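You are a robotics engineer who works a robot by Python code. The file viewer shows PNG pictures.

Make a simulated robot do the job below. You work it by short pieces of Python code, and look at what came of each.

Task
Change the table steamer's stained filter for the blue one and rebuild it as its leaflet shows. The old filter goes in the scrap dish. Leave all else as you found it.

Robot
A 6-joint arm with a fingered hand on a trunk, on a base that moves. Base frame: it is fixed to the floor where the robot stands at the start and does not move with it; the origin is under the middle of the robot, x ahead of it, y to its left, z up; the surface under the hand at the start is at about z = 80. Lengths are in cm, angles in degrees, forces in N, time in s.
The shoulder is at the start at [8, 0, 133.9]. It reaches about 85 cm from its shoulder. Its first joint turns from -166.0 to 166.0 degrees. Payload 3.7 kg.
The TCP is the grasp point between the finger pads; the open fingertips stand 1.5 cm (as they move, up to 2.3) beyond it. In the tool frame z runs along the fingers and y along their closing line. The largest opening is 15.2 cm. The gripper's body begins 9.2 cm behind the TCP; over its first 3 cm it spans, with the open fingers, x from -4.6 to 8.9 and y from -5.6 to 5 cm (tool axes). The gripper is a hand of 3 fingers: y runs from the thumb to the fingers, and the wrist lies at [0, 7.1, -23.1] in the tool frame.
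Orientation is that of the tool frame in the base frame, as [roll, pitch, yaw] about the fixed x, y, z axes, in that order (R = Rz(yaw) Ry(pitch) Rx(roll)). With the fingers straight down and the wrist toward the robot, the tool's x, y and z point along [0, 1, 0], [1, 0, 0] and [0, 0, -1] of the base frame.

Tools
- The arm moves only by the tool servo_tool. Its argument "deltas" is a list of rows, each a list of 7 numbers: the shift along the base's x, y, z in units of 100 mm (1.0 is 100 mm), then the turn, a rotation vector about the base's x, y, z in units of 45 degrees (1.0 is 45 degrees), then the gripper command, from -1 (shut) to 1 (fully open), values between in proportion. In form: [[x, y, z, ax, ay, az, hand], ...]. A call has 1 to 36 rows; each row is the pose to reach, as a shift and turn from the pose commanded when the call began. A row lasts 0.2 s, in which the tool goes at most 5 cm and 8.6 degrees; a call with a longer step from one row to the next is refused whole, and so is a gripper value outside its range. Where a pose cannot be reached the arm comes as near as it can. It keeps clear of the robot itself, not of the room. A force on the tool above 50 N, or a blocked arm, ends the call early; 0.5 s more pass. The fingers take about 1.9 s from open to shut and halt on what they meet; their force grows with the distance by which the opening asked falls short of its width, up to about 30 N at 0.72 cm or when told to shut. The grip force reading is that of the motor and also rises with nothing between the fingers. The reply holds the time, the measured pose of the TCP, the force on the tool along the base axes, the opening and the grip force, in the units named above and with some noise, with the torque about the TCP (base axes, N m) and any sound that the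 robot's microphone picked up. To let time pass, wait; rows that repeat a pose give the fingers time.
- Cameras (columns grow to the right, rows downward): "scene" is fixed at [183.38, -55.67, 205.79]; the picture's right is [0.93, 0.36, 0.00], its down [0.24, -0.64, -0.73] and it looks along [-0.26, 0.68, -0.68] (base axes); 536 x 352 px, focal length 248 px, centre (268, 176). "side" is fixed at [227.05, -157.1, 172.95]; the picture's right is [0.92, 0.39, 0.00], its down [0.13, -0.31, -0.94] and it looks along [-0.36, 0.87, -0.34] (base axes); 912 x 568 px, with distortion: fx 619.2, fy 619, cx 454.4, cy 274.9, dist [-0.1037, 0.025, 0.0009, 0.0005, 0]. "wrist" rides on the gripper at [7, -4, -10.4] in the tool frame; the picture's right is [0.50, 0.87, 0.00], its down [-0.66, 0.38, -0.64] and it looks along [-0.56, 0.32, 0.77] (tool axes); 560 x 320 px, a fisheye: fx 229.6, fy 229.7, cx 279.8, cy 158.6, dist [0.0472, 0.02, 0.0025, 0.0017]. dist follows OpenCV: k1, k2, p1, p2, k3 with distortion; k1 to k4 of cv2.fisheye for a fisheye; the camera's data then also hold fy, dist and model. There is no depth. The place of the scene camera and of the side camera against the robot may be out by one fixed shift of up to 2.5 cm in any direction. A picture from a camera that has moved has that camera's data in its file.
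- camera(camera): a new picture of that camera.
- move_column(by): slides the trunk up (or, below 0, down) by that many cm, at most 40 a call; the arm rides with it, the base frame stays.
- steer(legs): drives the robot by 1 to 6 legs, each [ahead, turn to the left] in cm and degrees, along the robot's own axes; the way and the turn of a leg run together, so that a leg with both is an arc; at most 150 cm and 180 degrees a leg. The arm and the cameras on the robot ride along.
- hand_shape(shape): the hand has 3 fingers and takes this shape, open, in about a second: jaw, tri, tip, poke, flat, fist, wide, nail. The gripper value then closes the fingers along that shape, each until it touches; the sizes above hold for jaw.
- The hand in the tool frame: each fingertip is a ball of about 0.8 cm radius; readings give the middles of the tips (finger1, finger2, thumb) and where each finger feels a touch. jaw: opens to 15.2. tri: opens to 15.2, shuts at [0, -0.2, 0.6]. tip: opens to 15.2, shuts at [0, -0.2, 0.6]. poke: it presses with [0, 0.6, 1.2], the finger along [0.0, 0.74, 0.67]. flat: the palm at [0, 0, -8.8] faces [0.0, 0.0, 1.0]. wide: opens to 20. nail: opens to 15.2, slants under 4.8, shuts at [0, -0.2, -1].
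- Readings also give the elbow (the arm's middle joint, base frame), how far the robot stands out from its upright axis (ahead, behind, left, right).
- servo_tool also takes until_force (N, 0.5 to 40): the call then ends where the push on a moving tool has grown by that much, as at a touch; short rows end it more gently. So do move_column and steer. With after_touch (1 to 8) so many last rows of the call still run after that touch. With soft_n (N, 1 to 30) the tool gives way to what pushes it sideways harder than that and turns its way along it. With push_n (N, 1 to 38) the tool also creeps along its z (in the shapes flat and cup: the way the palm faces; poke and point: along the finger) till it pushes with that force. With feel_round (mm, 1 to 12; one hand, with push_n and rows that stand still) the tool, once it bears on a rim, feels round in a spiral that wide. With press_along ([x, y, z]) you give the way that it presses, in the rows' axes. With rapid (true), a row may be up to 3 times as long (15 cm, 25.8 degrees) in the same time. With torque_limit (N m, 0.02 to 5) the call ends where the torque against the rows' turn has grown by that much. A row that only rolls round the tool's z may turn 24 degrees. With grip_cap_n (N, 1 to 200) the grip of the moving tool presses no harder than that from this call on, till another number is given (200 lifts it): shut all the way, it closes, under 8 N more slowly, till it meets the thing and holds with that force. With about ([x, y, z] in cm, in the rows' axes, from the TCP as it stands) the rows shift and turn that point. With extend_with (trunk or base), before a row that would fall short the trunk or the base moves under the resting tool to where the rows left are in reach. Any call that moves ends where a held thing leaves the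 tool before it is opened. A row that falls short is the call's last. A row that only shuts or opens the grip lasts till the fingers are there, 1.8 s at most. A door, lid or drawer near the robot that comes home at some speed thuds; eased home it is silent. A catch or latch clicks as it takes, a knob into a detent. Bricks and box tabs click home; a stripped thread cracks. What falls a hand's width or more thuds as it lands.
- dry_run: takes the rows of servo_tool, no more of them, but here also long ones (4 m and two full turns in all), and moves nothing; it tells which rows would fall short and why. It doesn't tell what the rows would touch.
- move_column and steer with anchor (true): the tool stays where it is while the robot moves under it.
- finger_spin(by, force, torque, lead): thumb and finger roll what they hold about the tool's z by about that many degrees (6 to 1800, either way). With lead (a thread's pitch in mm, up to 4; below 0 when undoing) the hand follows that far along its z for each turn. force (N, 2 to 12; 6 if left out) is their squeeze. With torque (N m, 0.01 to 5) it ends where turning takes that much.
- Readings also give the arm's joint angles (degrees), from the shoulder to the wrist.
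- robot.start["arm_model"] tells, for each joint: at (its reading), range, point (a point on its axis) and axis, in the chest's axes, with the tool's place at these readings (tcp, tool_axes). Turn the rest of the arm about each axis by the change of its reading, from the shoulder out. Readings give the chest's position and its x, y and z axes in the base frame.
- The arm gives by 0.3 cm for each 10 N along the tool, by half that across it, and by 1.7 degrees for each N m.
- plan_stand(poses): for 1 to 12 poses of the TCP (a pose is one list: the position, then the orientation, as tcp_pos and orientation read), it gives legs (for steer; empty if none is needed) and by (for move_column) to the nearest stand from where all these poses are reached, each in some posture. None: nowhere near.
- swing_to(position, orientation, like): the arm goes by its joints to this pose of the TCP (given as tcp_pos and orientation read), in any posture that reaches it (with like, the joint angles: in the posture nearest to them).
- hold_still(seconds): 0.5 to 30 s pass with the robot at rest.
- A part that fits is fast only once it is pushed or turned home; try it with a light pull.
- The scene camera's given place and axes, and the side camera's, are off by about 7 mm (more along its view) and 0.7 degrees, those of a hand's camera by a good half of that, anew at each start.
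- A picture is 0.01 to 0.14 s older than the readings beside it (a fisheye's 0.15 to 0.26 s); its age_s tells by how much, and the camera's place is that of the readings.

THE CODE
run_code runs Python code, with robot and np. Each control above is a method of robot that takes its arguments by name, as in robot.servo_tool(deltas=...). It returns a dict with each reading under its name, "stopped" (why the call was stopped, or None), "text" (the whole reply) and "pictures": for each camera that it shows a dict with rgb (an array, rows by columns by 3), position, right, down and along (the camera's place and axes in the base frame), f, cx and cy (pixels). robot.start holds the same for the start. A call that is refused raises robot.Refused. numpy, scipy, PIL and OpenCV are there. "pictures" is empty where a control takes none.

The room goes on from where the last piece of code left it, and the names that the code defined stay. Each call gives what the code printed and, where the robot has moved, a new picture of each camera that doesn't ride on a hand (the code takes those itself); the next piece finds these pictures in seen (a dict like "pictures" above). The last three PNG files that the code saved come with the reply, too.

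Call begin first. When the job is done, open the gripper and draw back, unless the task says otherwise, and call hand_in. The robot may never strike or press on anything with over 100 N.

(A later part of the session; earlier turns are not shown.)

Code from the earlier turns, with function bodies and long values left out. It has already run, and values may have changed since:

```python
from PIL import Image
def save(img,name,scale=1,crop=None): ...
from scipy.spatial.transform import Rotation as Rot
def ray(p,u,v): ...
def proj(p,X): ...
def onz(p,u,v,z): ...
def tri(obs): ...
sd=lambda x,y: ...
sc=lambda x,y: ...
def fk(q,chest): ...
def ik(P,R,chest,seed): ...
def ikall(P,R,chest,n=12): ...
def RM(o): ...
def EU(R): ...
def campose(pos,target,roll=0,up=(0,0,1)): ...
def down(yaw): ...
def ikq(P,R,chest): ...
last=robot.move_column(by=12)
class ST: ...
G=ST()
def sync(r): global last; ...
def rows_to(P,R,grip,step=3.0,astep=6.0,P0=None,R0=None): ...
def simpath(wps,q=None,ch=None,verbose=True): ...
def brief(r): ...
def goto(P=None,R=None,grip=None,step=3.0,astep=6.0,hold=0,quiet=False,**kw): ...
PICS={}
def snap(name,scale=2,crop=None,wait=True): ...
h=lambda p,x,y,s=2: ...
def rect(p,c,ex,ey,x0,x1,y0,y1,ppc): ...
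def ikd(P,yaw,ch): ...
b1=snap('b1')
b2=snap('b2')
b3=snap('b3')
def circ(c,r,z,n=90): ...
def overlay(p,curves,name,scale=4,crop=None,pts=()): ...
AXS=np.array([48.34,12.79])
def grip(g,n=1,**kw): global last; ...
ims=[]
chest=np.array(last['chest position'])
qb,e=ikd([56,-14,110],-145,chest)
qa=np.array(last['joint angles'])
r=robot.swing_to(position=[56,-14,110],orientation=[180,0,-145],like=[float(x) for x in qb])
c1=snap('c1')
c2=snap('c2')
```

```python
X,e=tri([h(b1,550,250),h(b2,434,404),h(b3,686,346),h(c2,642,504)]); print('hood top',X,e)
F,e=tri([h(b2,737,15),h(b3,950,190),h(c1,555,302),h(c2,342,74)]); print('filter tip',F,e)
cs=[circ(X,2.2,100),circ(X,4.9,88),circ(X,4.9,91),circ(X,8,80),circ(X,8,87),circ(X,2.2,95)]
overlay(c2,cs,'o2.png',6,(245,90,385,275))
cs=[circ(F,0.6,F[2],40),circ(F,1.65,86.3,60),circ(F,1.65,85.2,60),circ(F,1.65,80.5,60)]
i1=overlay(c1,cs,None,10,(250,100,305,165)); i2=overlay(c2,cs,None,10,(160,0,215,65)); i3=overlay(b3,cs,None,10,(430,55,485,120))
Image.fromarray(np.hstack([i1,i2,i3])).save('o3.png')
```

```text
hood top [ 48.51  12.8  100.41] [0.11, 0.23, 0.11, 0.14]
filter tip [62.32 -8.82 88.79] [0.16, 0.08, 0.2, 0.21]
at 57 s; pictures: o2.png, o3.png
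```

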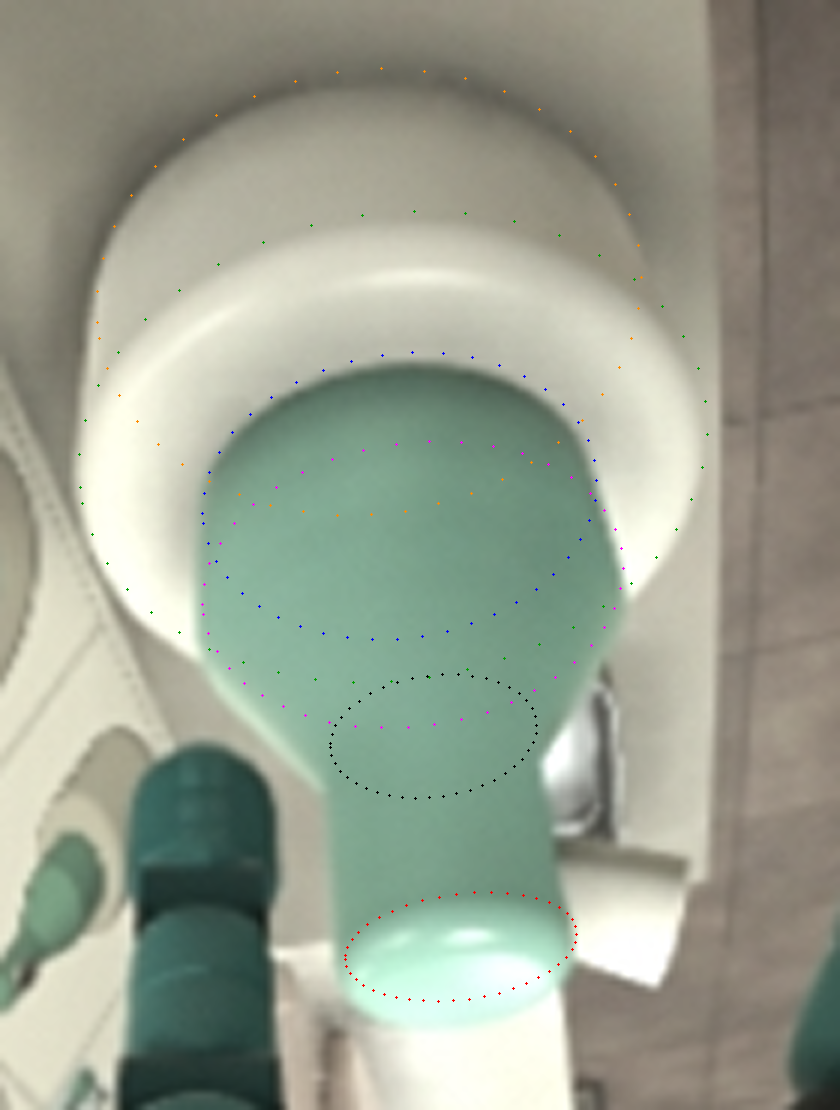

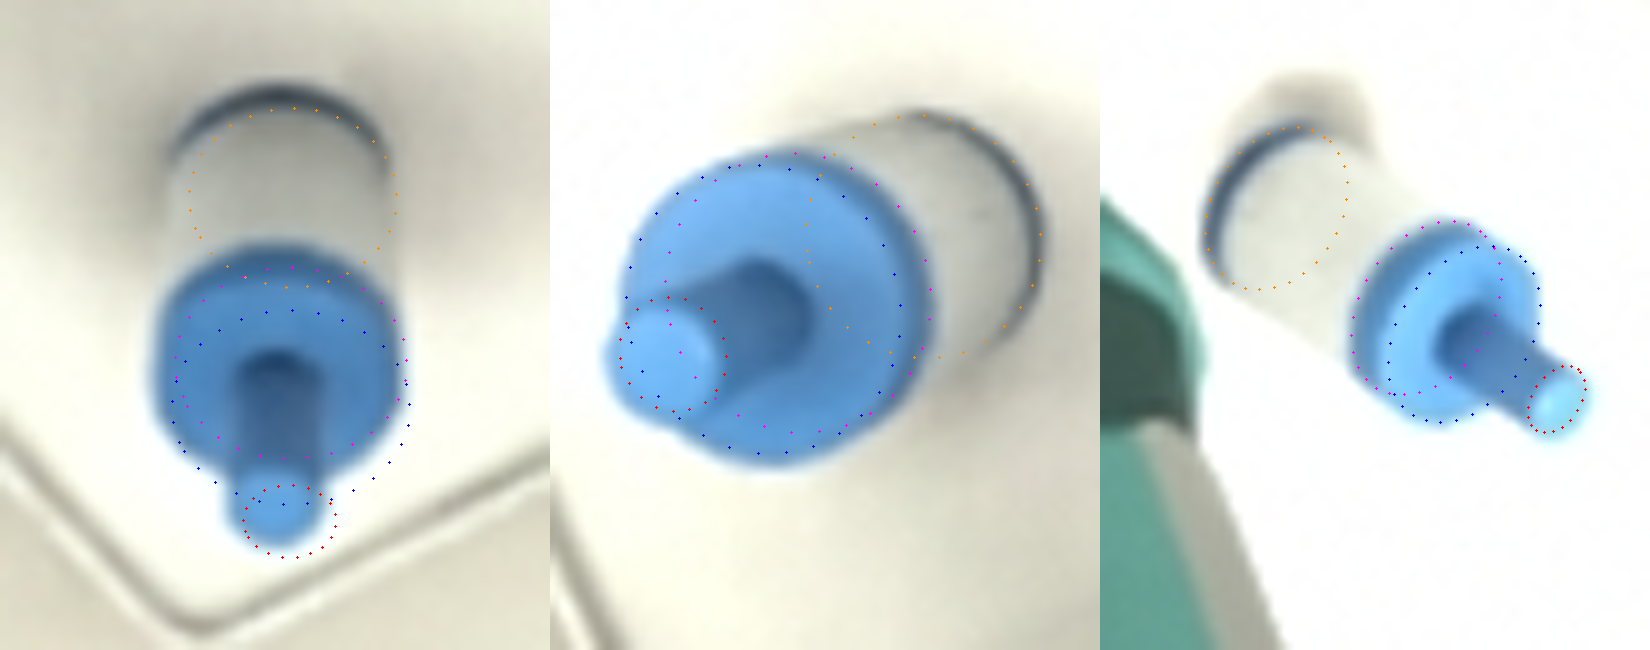

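```python
def snap(name,scale=2,crop=None,wait=True,n=5,sv=True):
    if wait: robot.hold_still(seconds=0.5)
    L=[robot.camera(camera='wrist')['pictures']['wrist'] for i in range(n)]
    p=dict(L[-1]); p['rgb']=np.mean([l['rgb'].astype(float) for l in L],0).round().astype(np.uint8)
    p['position']=np.mean([l['position'] for l in L],0)
    Rm=Rot.from_matrix([np.stack([l['right'],l['down'],l['along']],1) for l in L]).mean().as_matrix()
    p['right'],p['down'],p['along']=Rm.T
    p['spread']=np.std([l['position'] for l in L],0)
    PICS[name]=p
    if sv: save(p['rgb'],name+'.png',scale,crop)
    return p
def still(s=1.0):
    global last
    r=robot.hold_still(seconds=s); last=r; return r
def gw(w): return w/7.6-1
AXS=np.array([48.48,12.8])
goto([52,-3,107],quiet=True); goto(np.r_[AXS,106],down(-103),grip=gw(9))
d0=snap('d0'); print(d0['spread'])
goto(np.r_[AXS,97.9],step=1.0,until_force=4)
d1=snap('d1'); brief(still())
```

```text
t 59.9 pos [48.26, 12.79, 105.98] ori [-180.0, -0.2, -102.8] F [0.3, 0.3, -0.3] T [0.01, 0.0, -0.02] w 8.49 gf 0.0 q [-23.2, 17.3, 0.0, 110.5, -22.3, -93.4, -152.3]  
   >> joints allow a turn about the tool's z of: [50.0, -20.0]
[0. 0. 0.]
t 64.0 pos [48.45, 12.71, 97.96] ori [179.8, 0.1, -102.9] F [0.2, 0.3, -0.8] T [-0.03, 0.04, -0.03] w 8.88 gf 0.1 q [-23.0, 12.5, 0.0, 98.6, -22.5, -77.9, -146.0]  
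   >> joints allow a turn about the tool's z of: [70.0, -20.0]
t 65.5 pos [48.44, 12.72, 97.97] ori [179.9, 0.1, -102.9] F [0.3, 0.6, 0.1] T [0.0, 0.01, 0.05] w 8.88 gf 0.1 q [-23.0, 12.5, 0.0, 98.6, -22.6, -77.9, -146.0]  
   >> mean force: [-0.09, -0.07, 0.1]
at 66 s; pictures: scene, side, d0.png, d1.png
```

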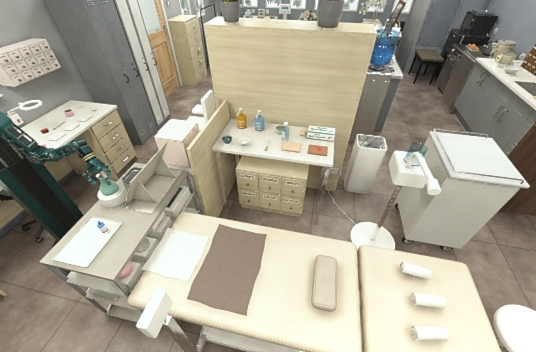

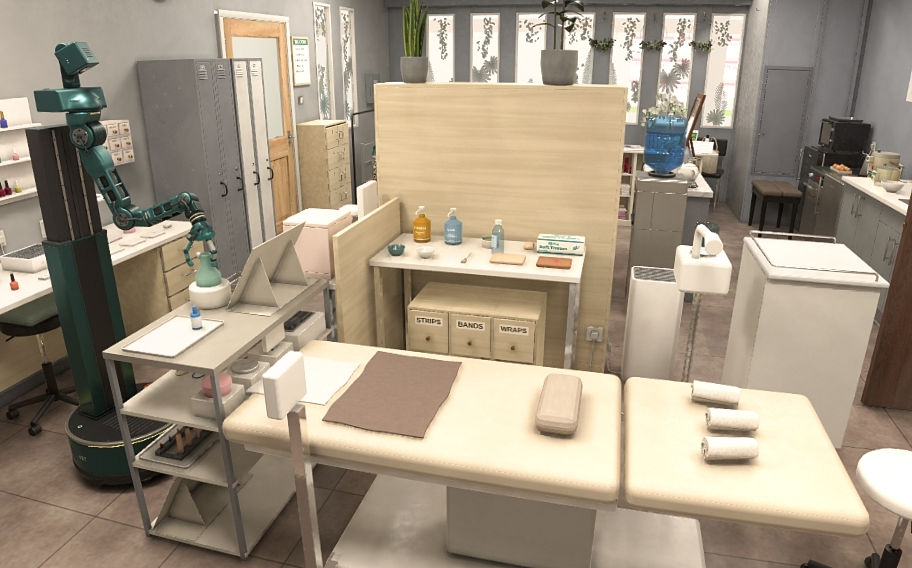

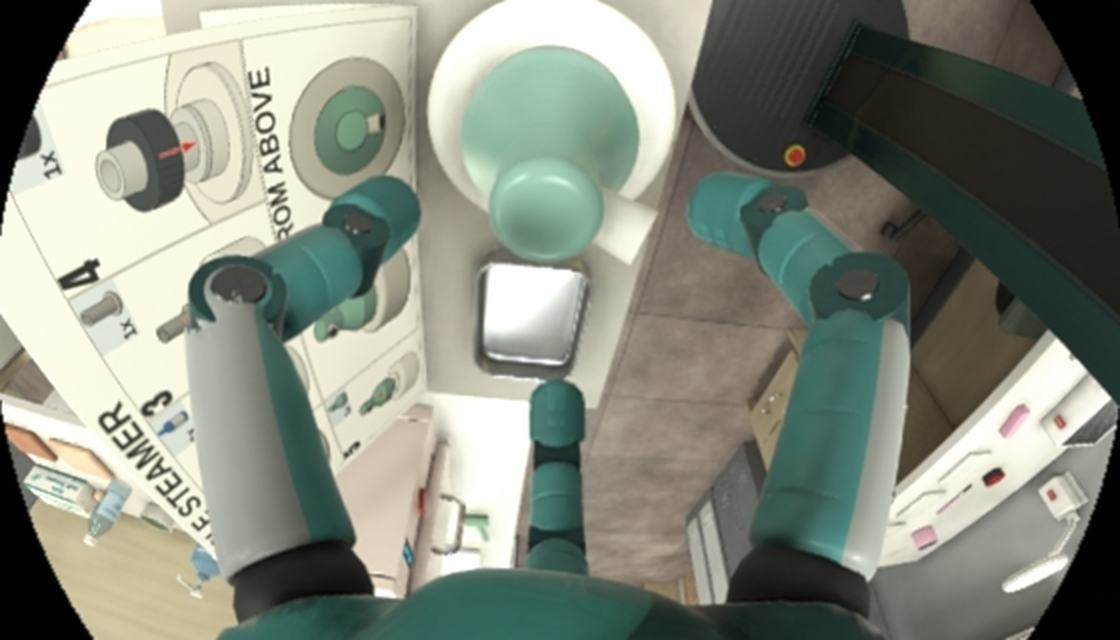

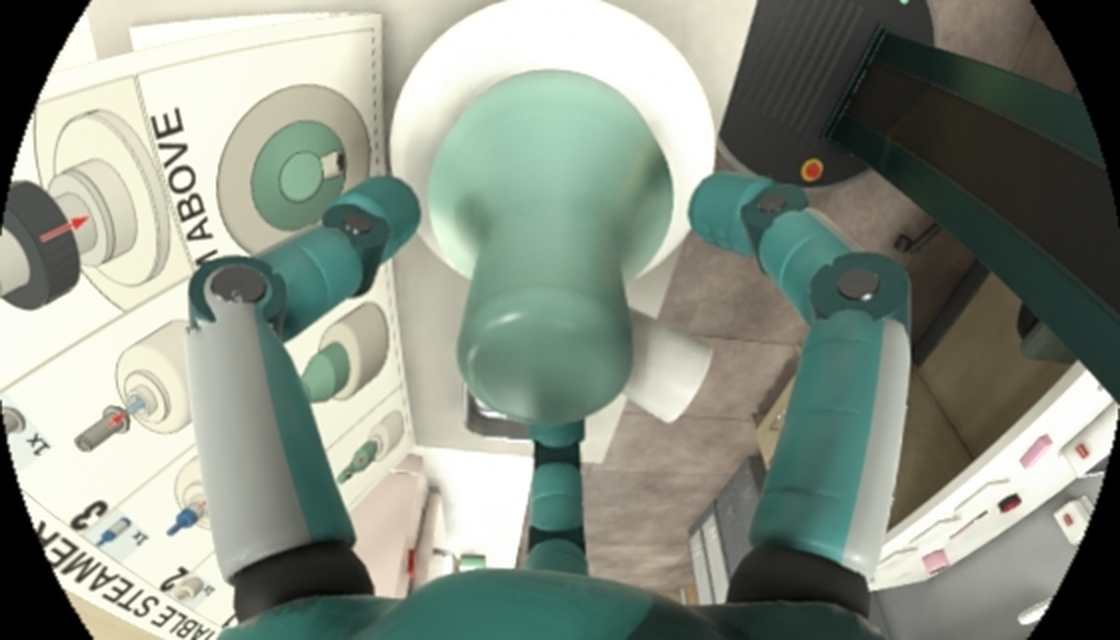

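```python
goto(G.P+[0.18,0.05,0],quiet=True)
r=grip(gw(5.5),2); r=grip(-1,3,grip_cap_n=7); brief(r); print(r['fingertips'])
brief(still()); print(last.keys())
r=grip(-1,3,grip_cap_n=15); brief(r); print(r['fingertips'])
brief(still())
d2=snap('d2',n=1)
```

```text
t 69.4 pos [48.65, 12.82, 97.97] ori [179.9, 0.1, -102.8] F [0.7, -0.9, 0.8] T [-0.03, -0.01, 0.01] w 3.92 gf 7.2 q [-22.9, 12.8, 0.0, 98.1, -22.5, -77.7, -146.0]  
   >> mean force: [0.17, 0.03, -0.09]
   >> touch: [[1.75, 1.32, 0.61], [-1.92, 1.12, 0.63], [-0.03, -2.19, 0.54]]
   >> joints allow a turn about the tool's z of: [70.0, -20.0]
[[2.39, 1.37, 0.61], [-2.43, 1.33, 0.61], [0.01, -2.74, 0.64]]
t 70.4 pos [48.65, 12.82, 97.97] ori [179.9, 0.1, -102.8] F [0.3, -1.0, 0.1] T [0.0, -0.03, 0.03] w 3.92 gf 7.6 q [-22.9, 12.8, 0.0, 98.1, -22.5, -77.7, -146.0]  
   >> mean force: [0.41, 0.07, -0.05]
   >> touch: [[1.87, 1.3, 0.59], [-1.94, 1.1, 0.6], [-0.11, -2.25, 0.62]]
dict_keys(['stopped', 'text', 'clock', 'tcp_pos', 'orientation', 'wrist_force', 'mean force', 'wrist_torque', 'grip_width', 'grasp_force', 'shape', 'fingertips', 'touch', 'joint angles', 'elbow', 'trunk travel left (down, up)', 'robot x, y, heading', 'stands out', 'chest position', 'chest axes', 'pictures'])
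t 71.2 pos [48.66, 12.81, 97.94] ori [179.9, 0.0, -102.8] F [0.2, -0.5, 0.7] T [-0.01, 0.01, 0.01] w 3.93 gf 14.7 q [-22.9, 12.8, 0.0, 98.1, -22.5, -77.6, -146.1]  
   >> mean force: [0.34, -0.24, -0.16]
   >> touch: [[1.83, 1.37, 0.64], [-2.0, 1.11, 0.55], [-0.14, -2.22, 0.62]]
   >> joints allow a turn about the tool's z of: [70.0, -20.0]
[[2.39, 1.37, 0.61], [-2.43, 1.33, 0.61], [0.01, -2.58, 0.63]]
t 72.2 pos [48.67, 12.81, 97.94] ori [179.9, 0.0, -102.8] F [0.8, 0.8, -0.1] T [-0.02, 0.05, 0.05] w 3.93 gf 14.9 q [-22.9, 12.8, 0.0, 98.1, -22.5, -77.6, -146.1]  
   >> mean force: [1.01, -0.23, 0.12]
   >> touch: [[1.75, 1.37, 0.58], [-1.95, 1.07, 0.63], [-0.14, -2.19, 0.65]]
at 73 s; pictures: scene, side, d2.png
```

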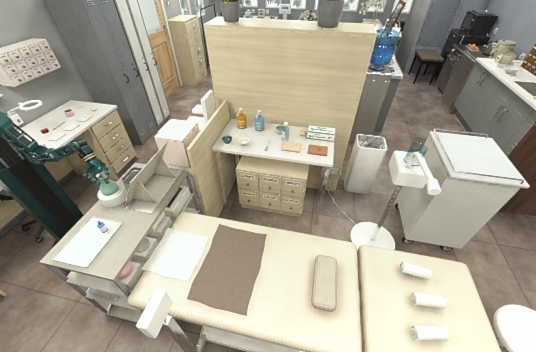

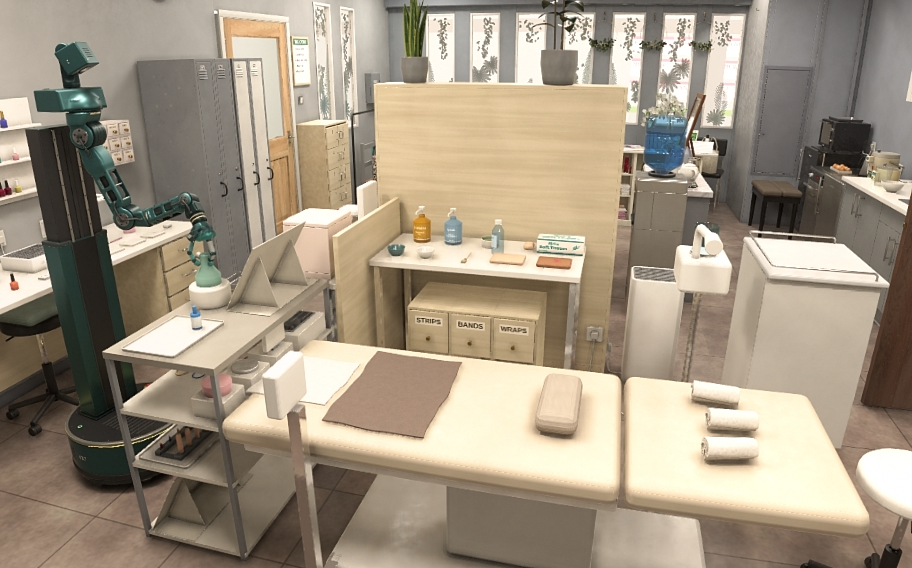

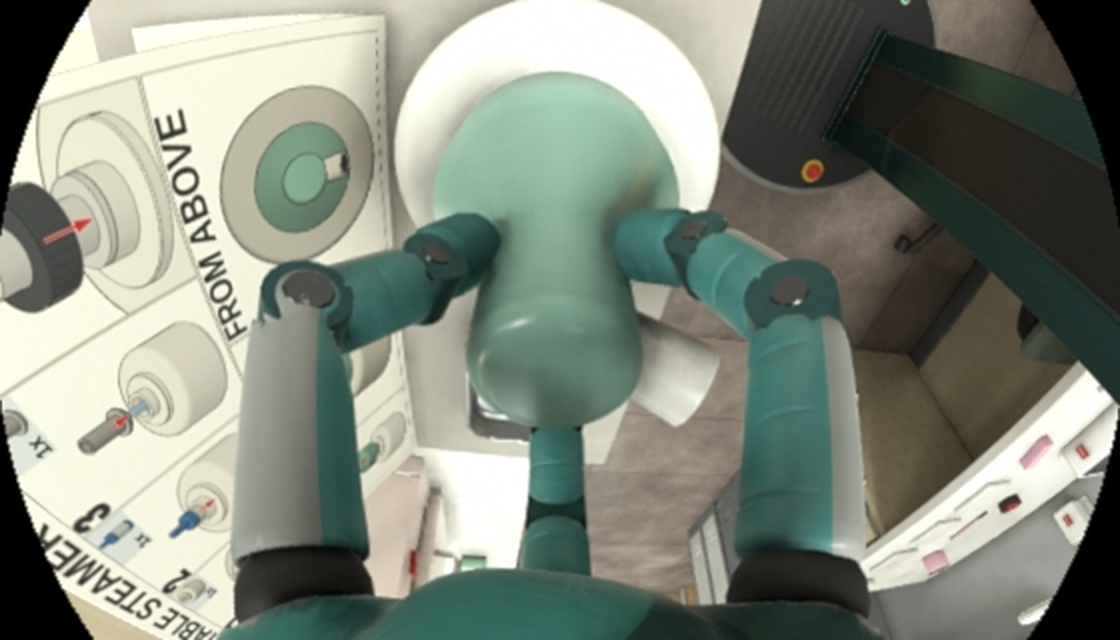

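```python
HOOD0=(G.P.copy(),G.R.copy()); print(HOOD0[0],EU(HOOD0[1]))
r=goto(G.P+[0,0,1.5],step=0.2,until_force=8)
brief(still()); d3=snap('d3',n=1)
```

```text
[48.66 12.85 97.9 ] [-180.    0. -103.]
t 74.7 pos [48.53, 12.82, 99.55] ori [179.9, 0.1, -102.9] F [-0.2, -0.1, -0.9] T [0.02, 0.0, -0.03] w 3.93 gf 14.7 q [-23.1, 13.4, 0.0, 100.6, -22.4, -80.7, -147.0]  
   >> touch: [[1.8, 1.27, 0.59], [-1.85, 1.11, 0.56], [-0.13, -2.25, 0.46]]
   >> joints allow a turn about the tool's z of: [70.0, -20.0]
   >> heard: pop
t 75.7 pos [48.55, 12.82, 99.55] ori [179.9, 0.1, -102.9] F [0.1, -0.5, -0.4] T [0.02, 0.01, -0.02] w 3.95 gf 15.1 q [-23.1, 13.5, 0.0, 100.6, -22.4, -80.7, -147.0]  
   >> mean force: [0.17, 0.02, -0.56]
   >> touch: [[1.71, 1.32, 0.67], [-1.91, 1.18, 0.56], [-0.06, -2.16, 0.55]]
at 76 s; pictures: scene, side, d3.png
```

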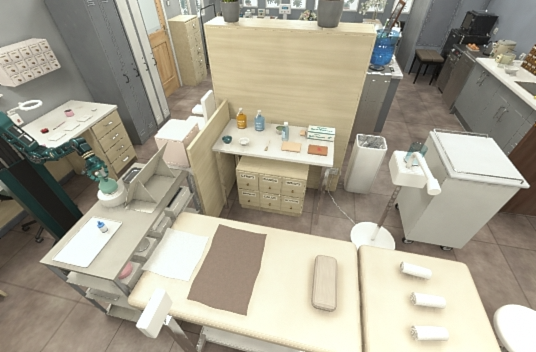

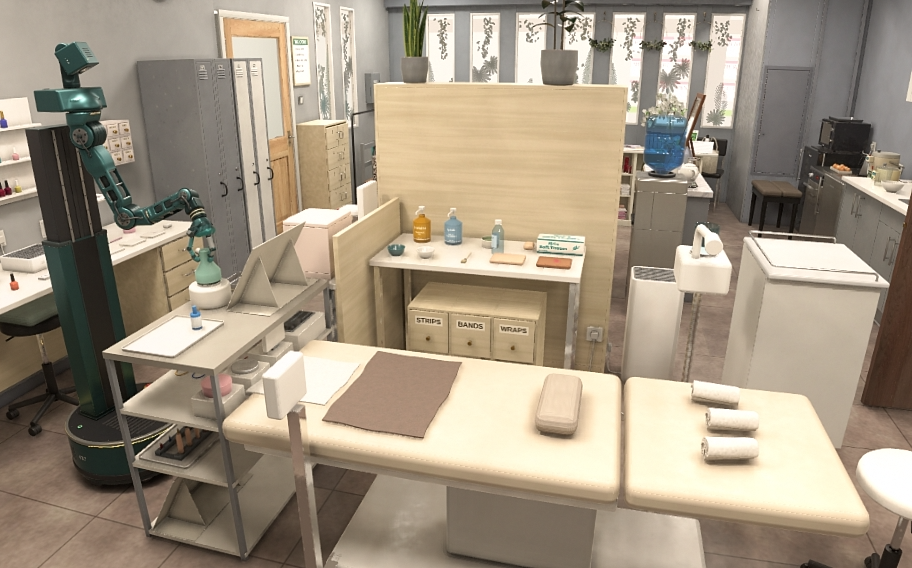

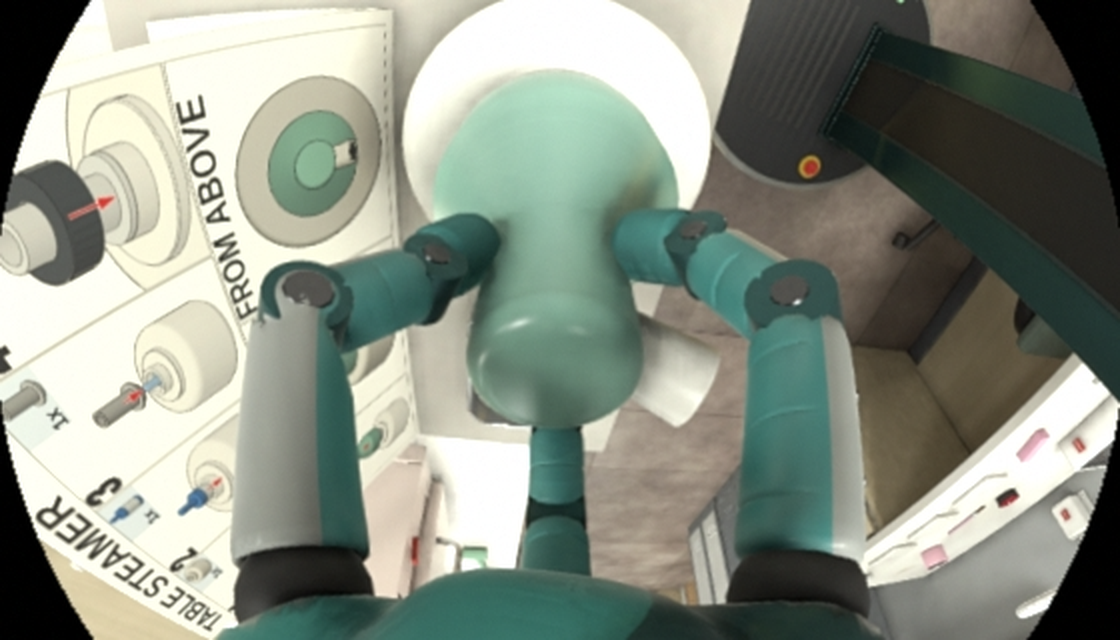

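```python
r=goto(np.r_[HOOD0[0][:2],110],step=0.6,until_force=4)
def sideview(name='s.png',crop=(110,220,270,370),scale=6,n=4):
    L=[robot.camera(camera='side')['pictures']['side'] for i in range(1)]
    save(L[0]['rgb'],name,scale,crop); return L[0]
sideview(); d4=snap('d4',n=1)
```

```text
t 81.0 pos [48.52, 12.74, 110.06] ori [179.9, 0.1, -102.9] F [0.0, -0.5, -0.9] T [-0.01, -0.04, 0.01] w 3.95 gf 15.2 q [-23.1, 21.5, 0.0, 113.8, -22.5, -100.3, -155.1]  
   >> touch: [[1.77, 1.18, 0.57], [-1.87, 1.11, 0.55], [-0.09, -2.11, 0.52]]
   >> joints allow a turn about the tool's z of: [40.0, -20.0]
at 81 s; pictures: scene, side, s.png, d4.png
```

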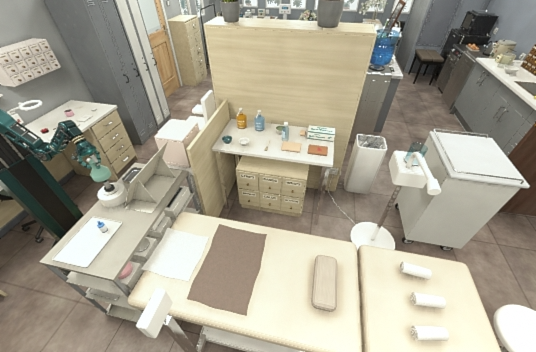

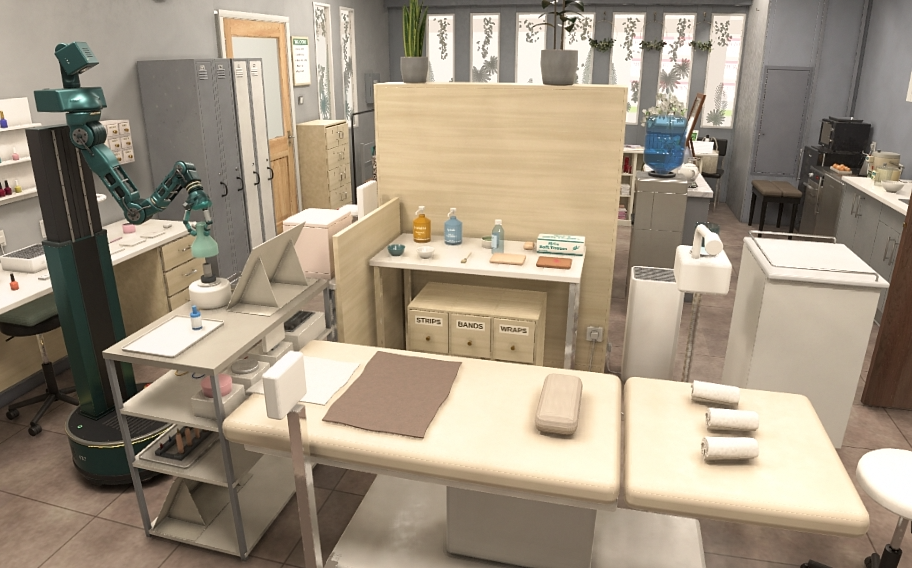

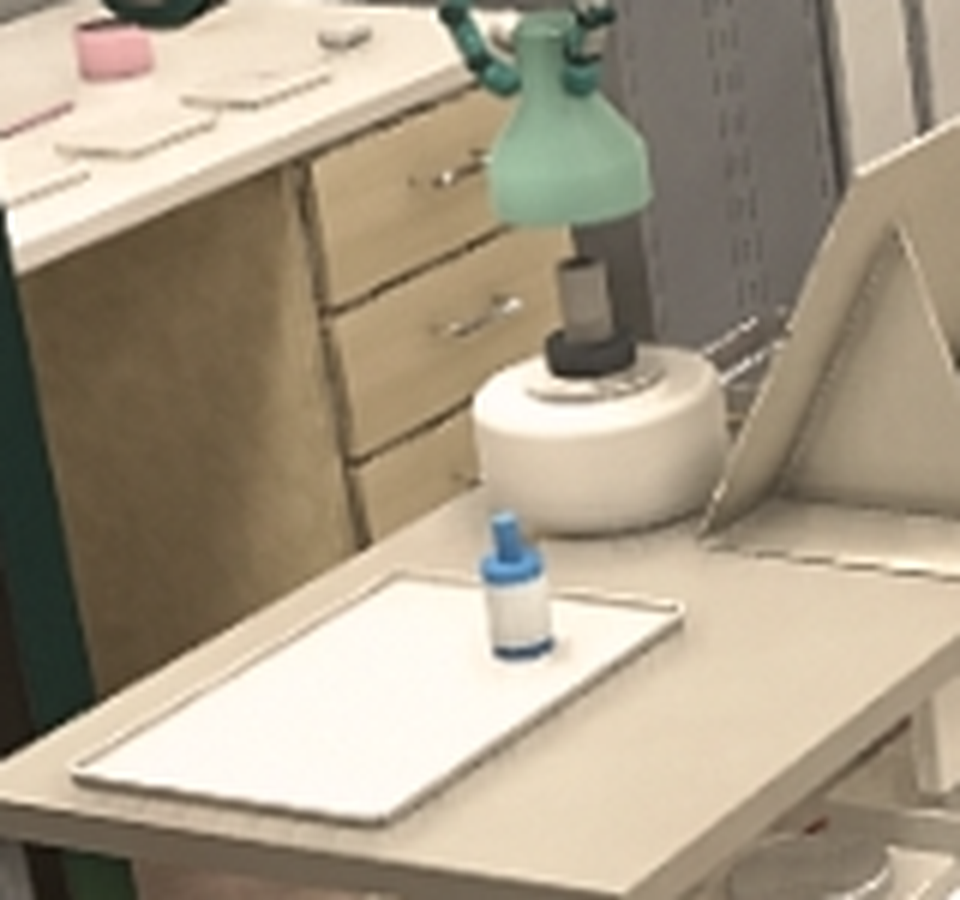

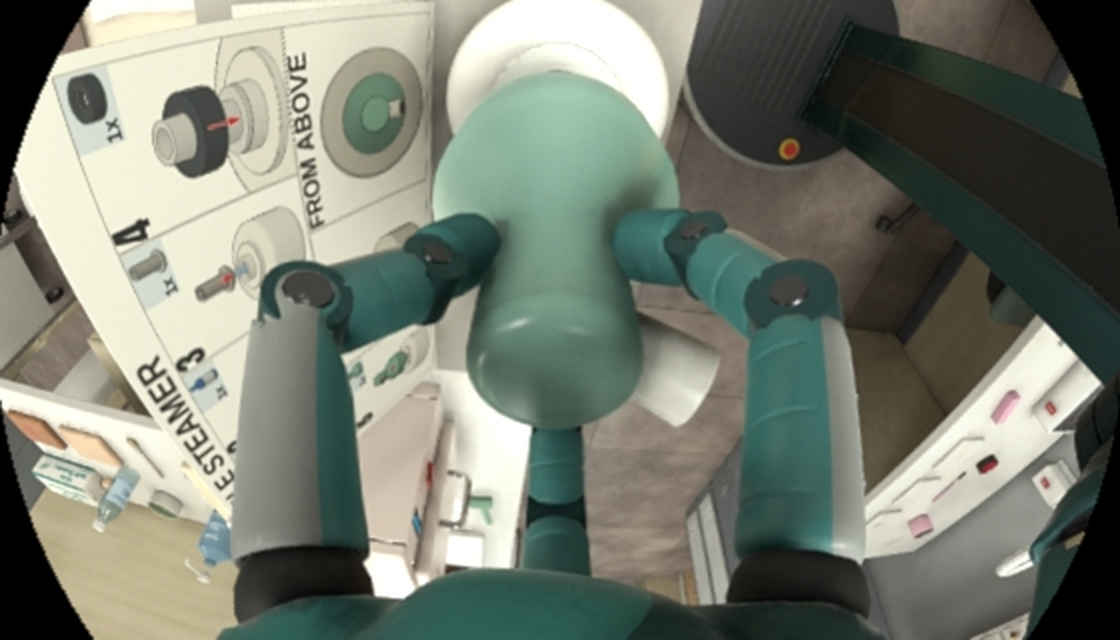

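```python
HP=np.array([58,-25.])
goto([52,-5,110],down(-127),step=2.5,astep=4,quiet=True)
goto(np.r_[HP,104],down(-150),step=2.5,astep=4)
def column(by,**kw):
    P,R=G.P.copy(),G.R.copy()
    r=robot.move_column(by=by,**kw); sync(r)
    if not kw.get('anchor'): P=P+[0,0,by]
    if np.linalg.norm(G.P-P)<0.4: G.P,G.R=P,R
    return r
brief(column(-7))
simpath([(np.r_[HP,89.5],down(-150))])
goto(np.r_[HP,92],step=1.5); e1=snap('e1',n=1)
```

```text
t 86.1 pos [57.9, -25.2, 103.97] ori [179.9, 0.1, -149.9] F [-0.8, 0.2, -0.7] T [-0.04, -0.01, -0.01] w 3.95 gf 14.5 q [22.3, 38.7, 0.0, 68.0, -24.0, -74.5, -142.6]  
   >> touch: [[1.79, 1.26, 0.56], [-1.9, 1.12, 0.61], [-0.06, -2.16, 0.49]]
   >> joints allow a turn about the tool's z of: [60.0, -20.0]
t 87.6 pos [58.02, -25.04, 97.02] ori [-179.9, 0.0, -149.9] F [0.0, -0.3, -1.0] T [0.0, 0.0, -0.02] w 3.95 gf 15.0 q [22.3, 38.7, 0.0, 67.8, -24.1, -74.2, -142.5]  
   >> touch: [[1.81, 1.19, 0.61], [-1.91, 1.19, 0.64], [-0.14, -2.24, 0.52]]
  to [ 58.  -25.   89.5] err 0.00 jump 6 [  22.24   38.44    0.     51.57  -27.19  -59.48 -134.69]
t 88.9 pos [58.02, -25.21, 92.0] ori [-180.0, 0.0, -149.9] F [0.6, -0.3, -0.2] T [0.02, 0.0, 0.03] w 3.95 gf 15.0 q [22.3, 37.8, 0.0, 58.6, -25.7, -65.0, -138.0]  
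   >> touch: [[1.8, 1.25, 0.56], [-1.87, 1.11, 0.61], [-0.1, -2.3, 0.47]]
   >> joints allow a turn about the tool's z of: [40.0, -20.0]
at 89 s; pictures: scene, side, e1.png
```

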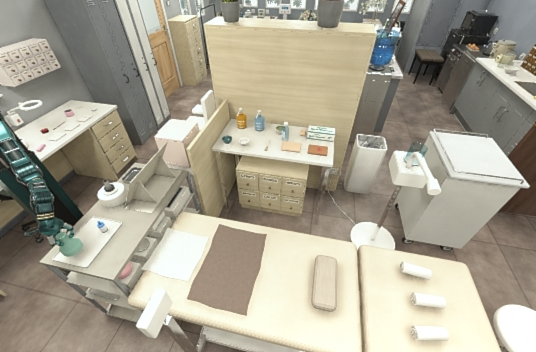

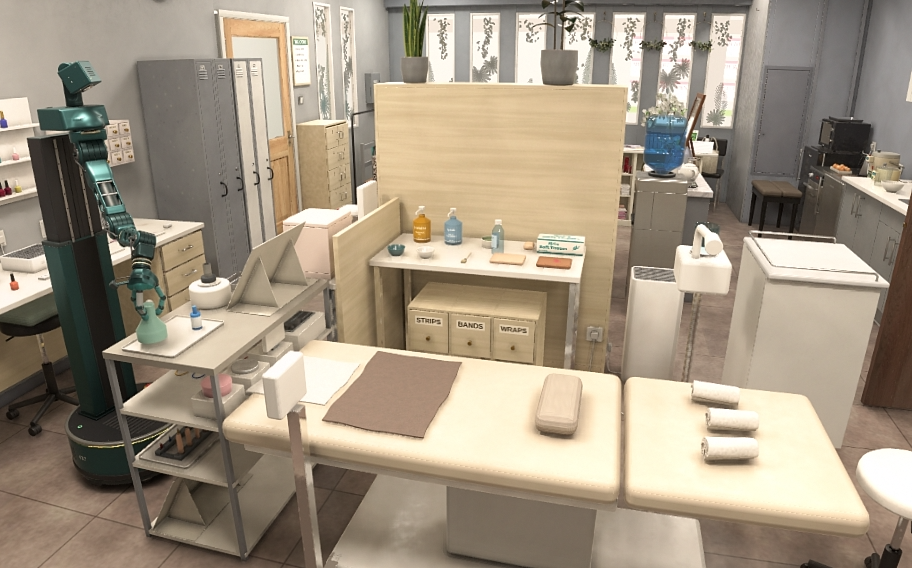

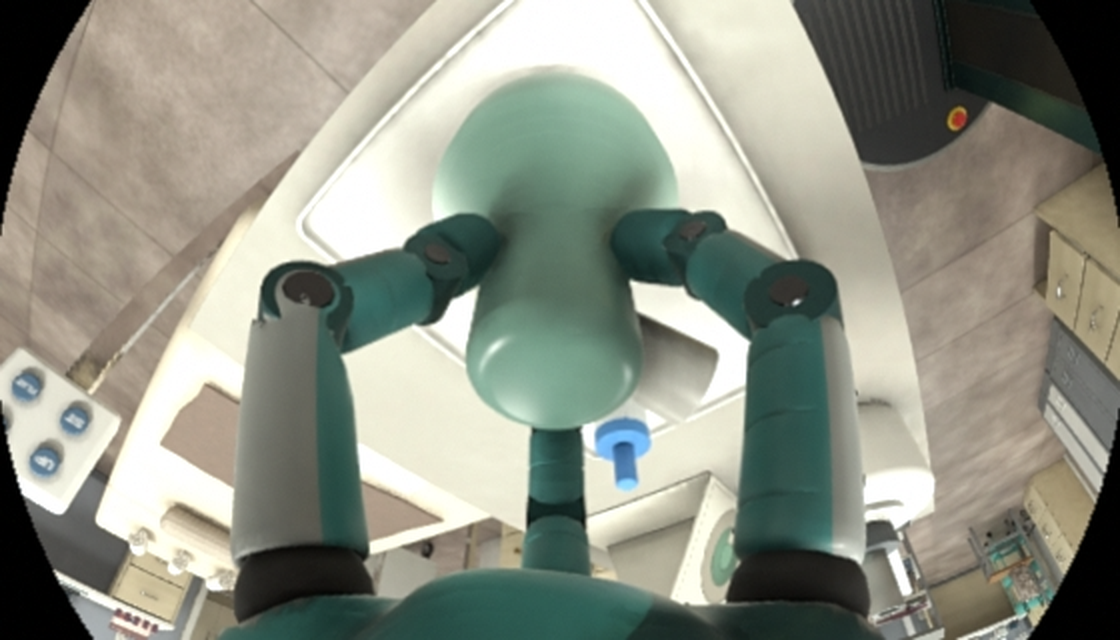

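```python
r=goto(np.r_[HP,89],step=0.15,until_force=2.5)
brief(still())
```

```text
t 93.5 pos [57.9, -25.11, 89.68] ori [-180.0, 0.0, -149.9] F [-0.1, -0.3, 0.5] T [0.01, -0.02, -0.02] w 3.95 gf 15.1 q [22.3, 38.2, 0.0, 52.7, -26.9, -60.1, -135.2] STOP stopped in row 18: the force on the tool changed by as much as was asked; the commanded pose now lies on the row's line, as far along as the tool got
   >> touch: [[1.77, 1.17, 0.5], [-1.87, 1.12, 0.61], [-0.15, -2.2, 0.51]]
   >> joints allow a turn about the tool's z of: [30.0, -20.0]
   >> stopped in row 18: the force on the tool changed by as much as was asked; the commanded pose now lies on the row's line, as far along as the tool got
t 94.5 pos [57.9, -25.11, 89.69] ori [-180.0, 0.0, -149.9] F [0.8, -0.2, 1.6] T [0.02, -0.01, 0.0] w 3.95 gf 15.2 q [22.3, 38.2, 0.0, 52.6, -26.9, -60.1, -135.2]  
   >> mean force: [0.0, 0.02, 0.61]
   >> touch: [[1.72, 1.17, 0.59], [-1.86, 1.16, 0.69], [-0.11, -2.2, 0.53]]
at 94 s; pictures: scene, side
```

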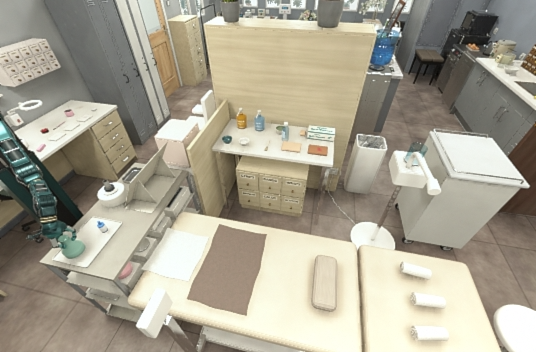

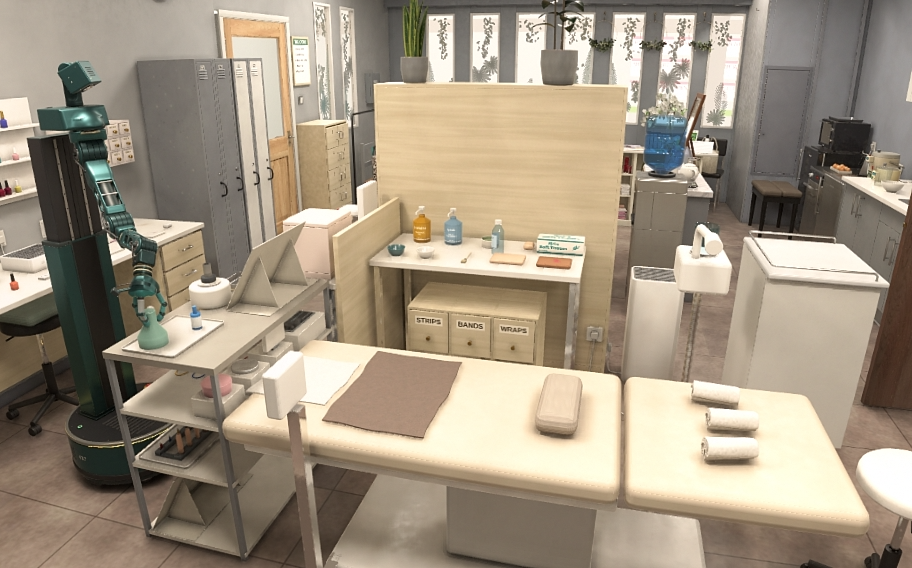

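```python
HOOD1=(G.P.copy(),G.R.copy()); print(HOOD1[0],EU(HOOD1[1]))
r=grip(gw(5),2); r=grip(gw(9),3); brief(r); e2=snap('e2',n=1,sv=False)
goto(G.P+[0,0,11],down(-150),step=2); e3=snap('e3',n=1)
brief(column(6))
goto([51,3,101],down(-120),grip=1,quiet=True); f1=snap('f1',n=1)
goto([48.6,12.8,101],down(-103)); f2=snap('f2',n=1)
```

```text
[ 57.9  -25.11  89.68] [-180.     0.  -149.9]
t 97.2 pos [57.9, -25.1, 89.66] ori [-179.9, 0.0, -149.9] F [1.4, 0.2, -0.1] T [-0.01, -0.02, 0.02] w 8.89 gf 0.0 q [22.3, 38.1, 0.0, 52.6, -27.0, -60.1, -135.2]  
   >> mean force: [0.15, 0.12, 0.14]
   >> joints allow a turn about the tool's z of: [30.0, -20.0]
t 99.3 pos [57.94, -25.11, 100.69] ori [-179.8, 0.1, -149.9] F [0.3, 0.3, 0.4] T [-0.01, 0.0, -0.02] w 8.9 gf 0.2 q [22.2, 40.0, 0.0, 73.2, -23.5, -80.3, -145.2]  
   >> joints allow a turn about the tool's z of: [70.0, -20.0]
t 101.1 pos [57.9, -25.1, 106.68] ori [-180.0, 0.0, -149.9] F [0.4, -0.5, 0.6] T [-0.01, -0.01, -0.06] w 8.9 gf 0.0 q [22.2, 40.1, 0.0, 72.8, -23.5, -80.1, -145.1]  
t 105.5 pos [48.82, 12.86, 101.01] ori [-180.0, -0.1, -103.1] F [-0.8, 0.4, -1.2] T [0.03, -0.02, -0.01] w 15.15 gf 0.1 q [-23.0, 14.9, 0.0, 103.7, -22.4, -84.9, -148.7]  
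   >> joints allow a turn about the tool's z of: [60.0, -20.0]
at 106 s; pictures: scene, side, e3.png, f1.png, f2.png
```

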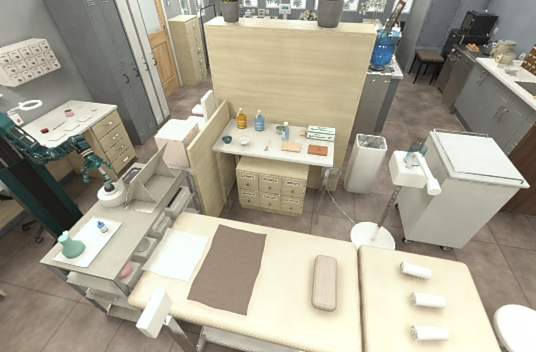

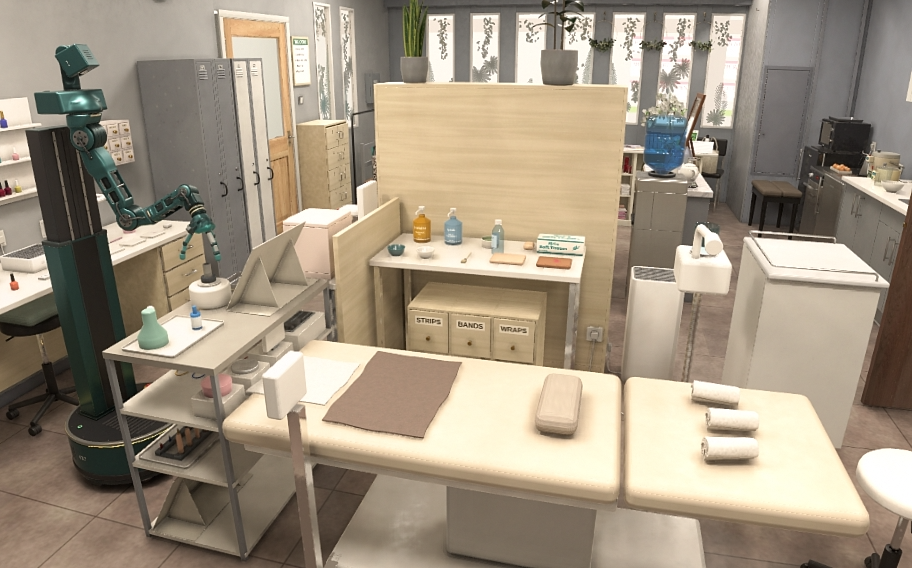

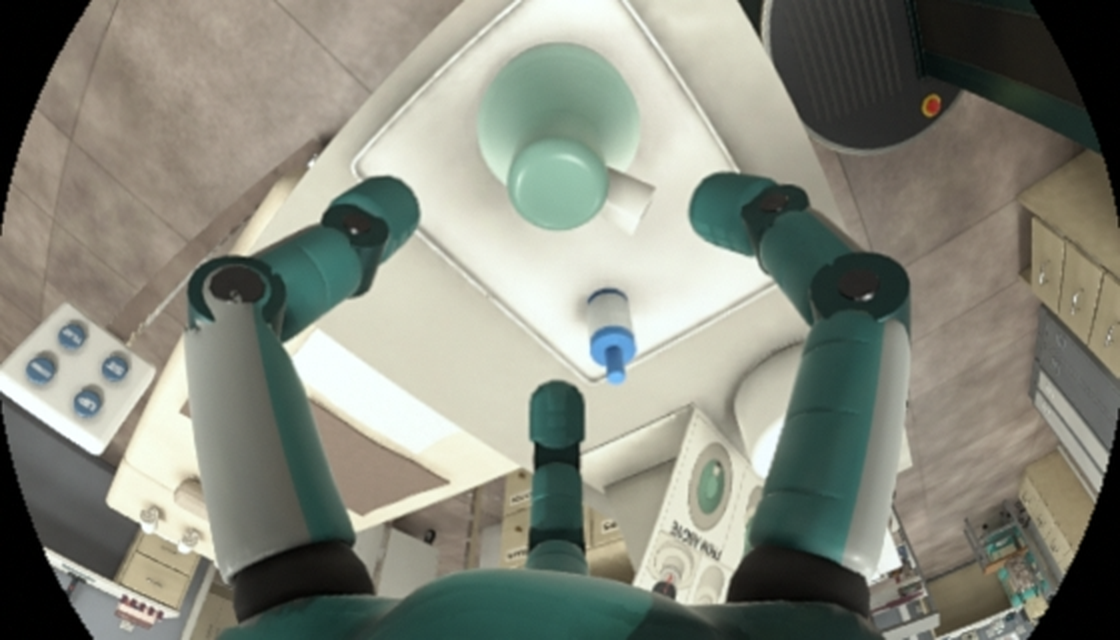

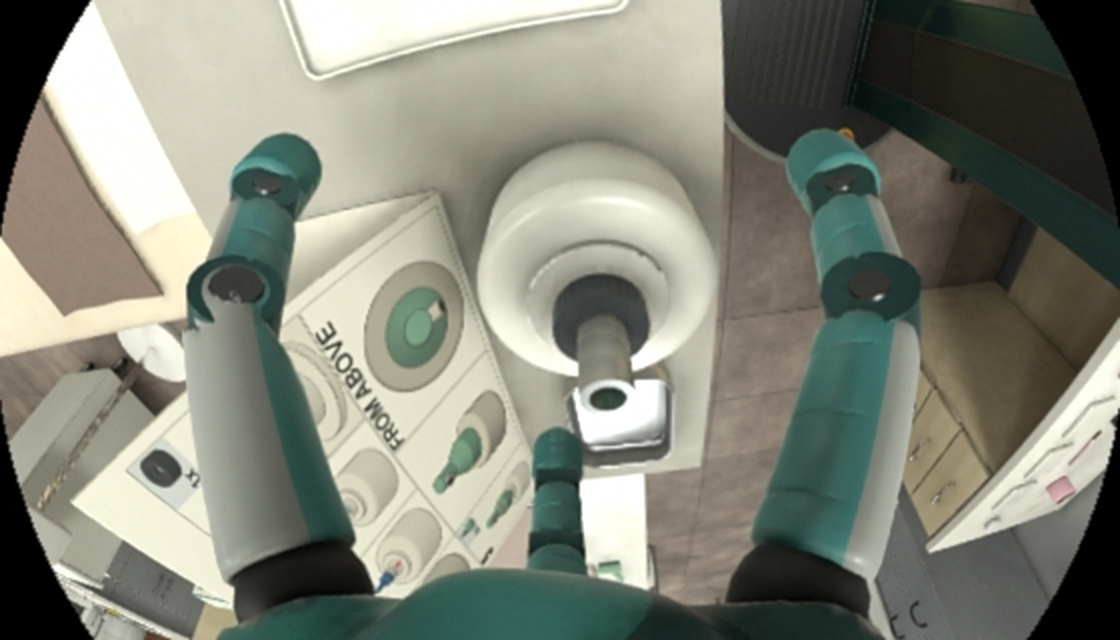

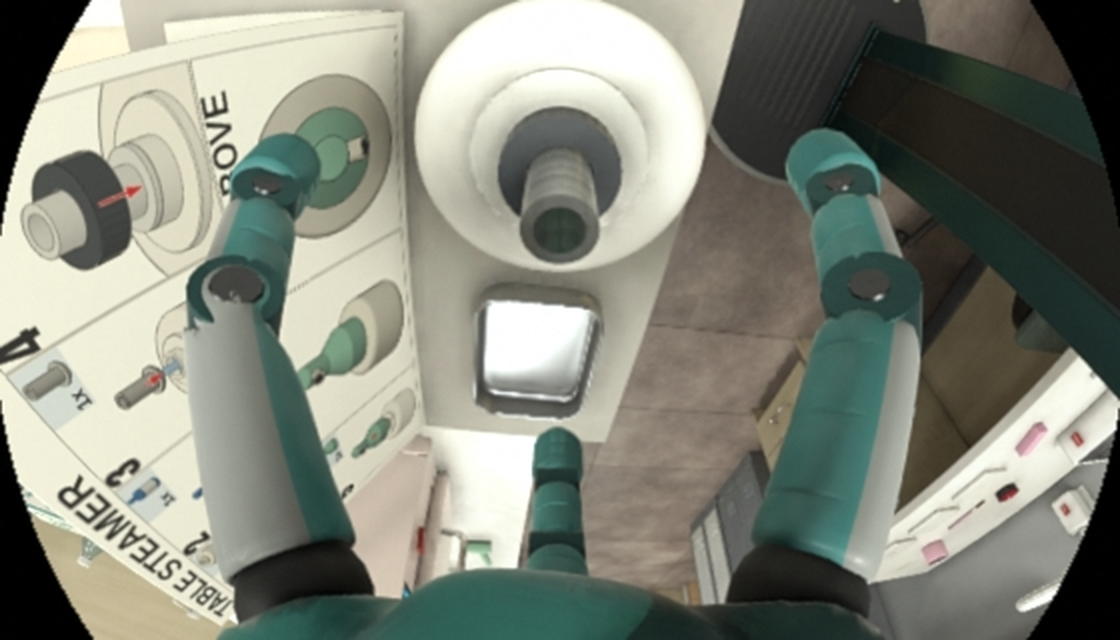

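```python
goto([48.6,0,101],down(-120),grip=gw(11),quiet=True); goto([48.6,2,93],down(-120)); f3=snap('f3',n=1,sv=False)
X,e=tri([h(f1,606,398),h(f2,559,230)]); print('tube top',X,e)
A=np.array([48.6,12.8])
cs=[circ(A,1.55,96.2),circ(A,2.85,90.9),circ(A,2.85,88.9),circ(A,4.4,88.7),circ(A,4.4,88.0),circ(A,1.55,90.9)]
def around(p,X,w,hh):
    u,v=proj(p,X)[0]; x0=int(np.clip(u-w/2,0,560-w)); y0=int(np.clip(v-hh/2,0,320-hh)); return (x0,y0,x0+w,y0+hh)
ims=[overlay(q,cs,None,6,around(q,np.r_[A,92],100,130)) for q in (f1,f2,f3)]
Image.fromarray(np.hstack(ims)).save('o.png')
save(f3['rgb'],'f3.png',8,around(f3,np.r_[A,92],130,130))
```

```text
t 108.8 pos [48.89, 2.11, 93.16] ori [179.9, 0.1, -120.0] F [0.3, 0.0, -0.7] T [-0.01, 0.0, -0.02] w 10.93 gf 0.1 q [-9.2, 9.1, 0.0, 94.4, -25.2, -72.3, -139.8]  
   >> joints allow a turn about the tool's z of: [80.0, -20.0]
tube top [48.65 13.32 95.87] [0.03, 0.03]
at 109 s; pictures: scene, side, o.png, f3.png
```

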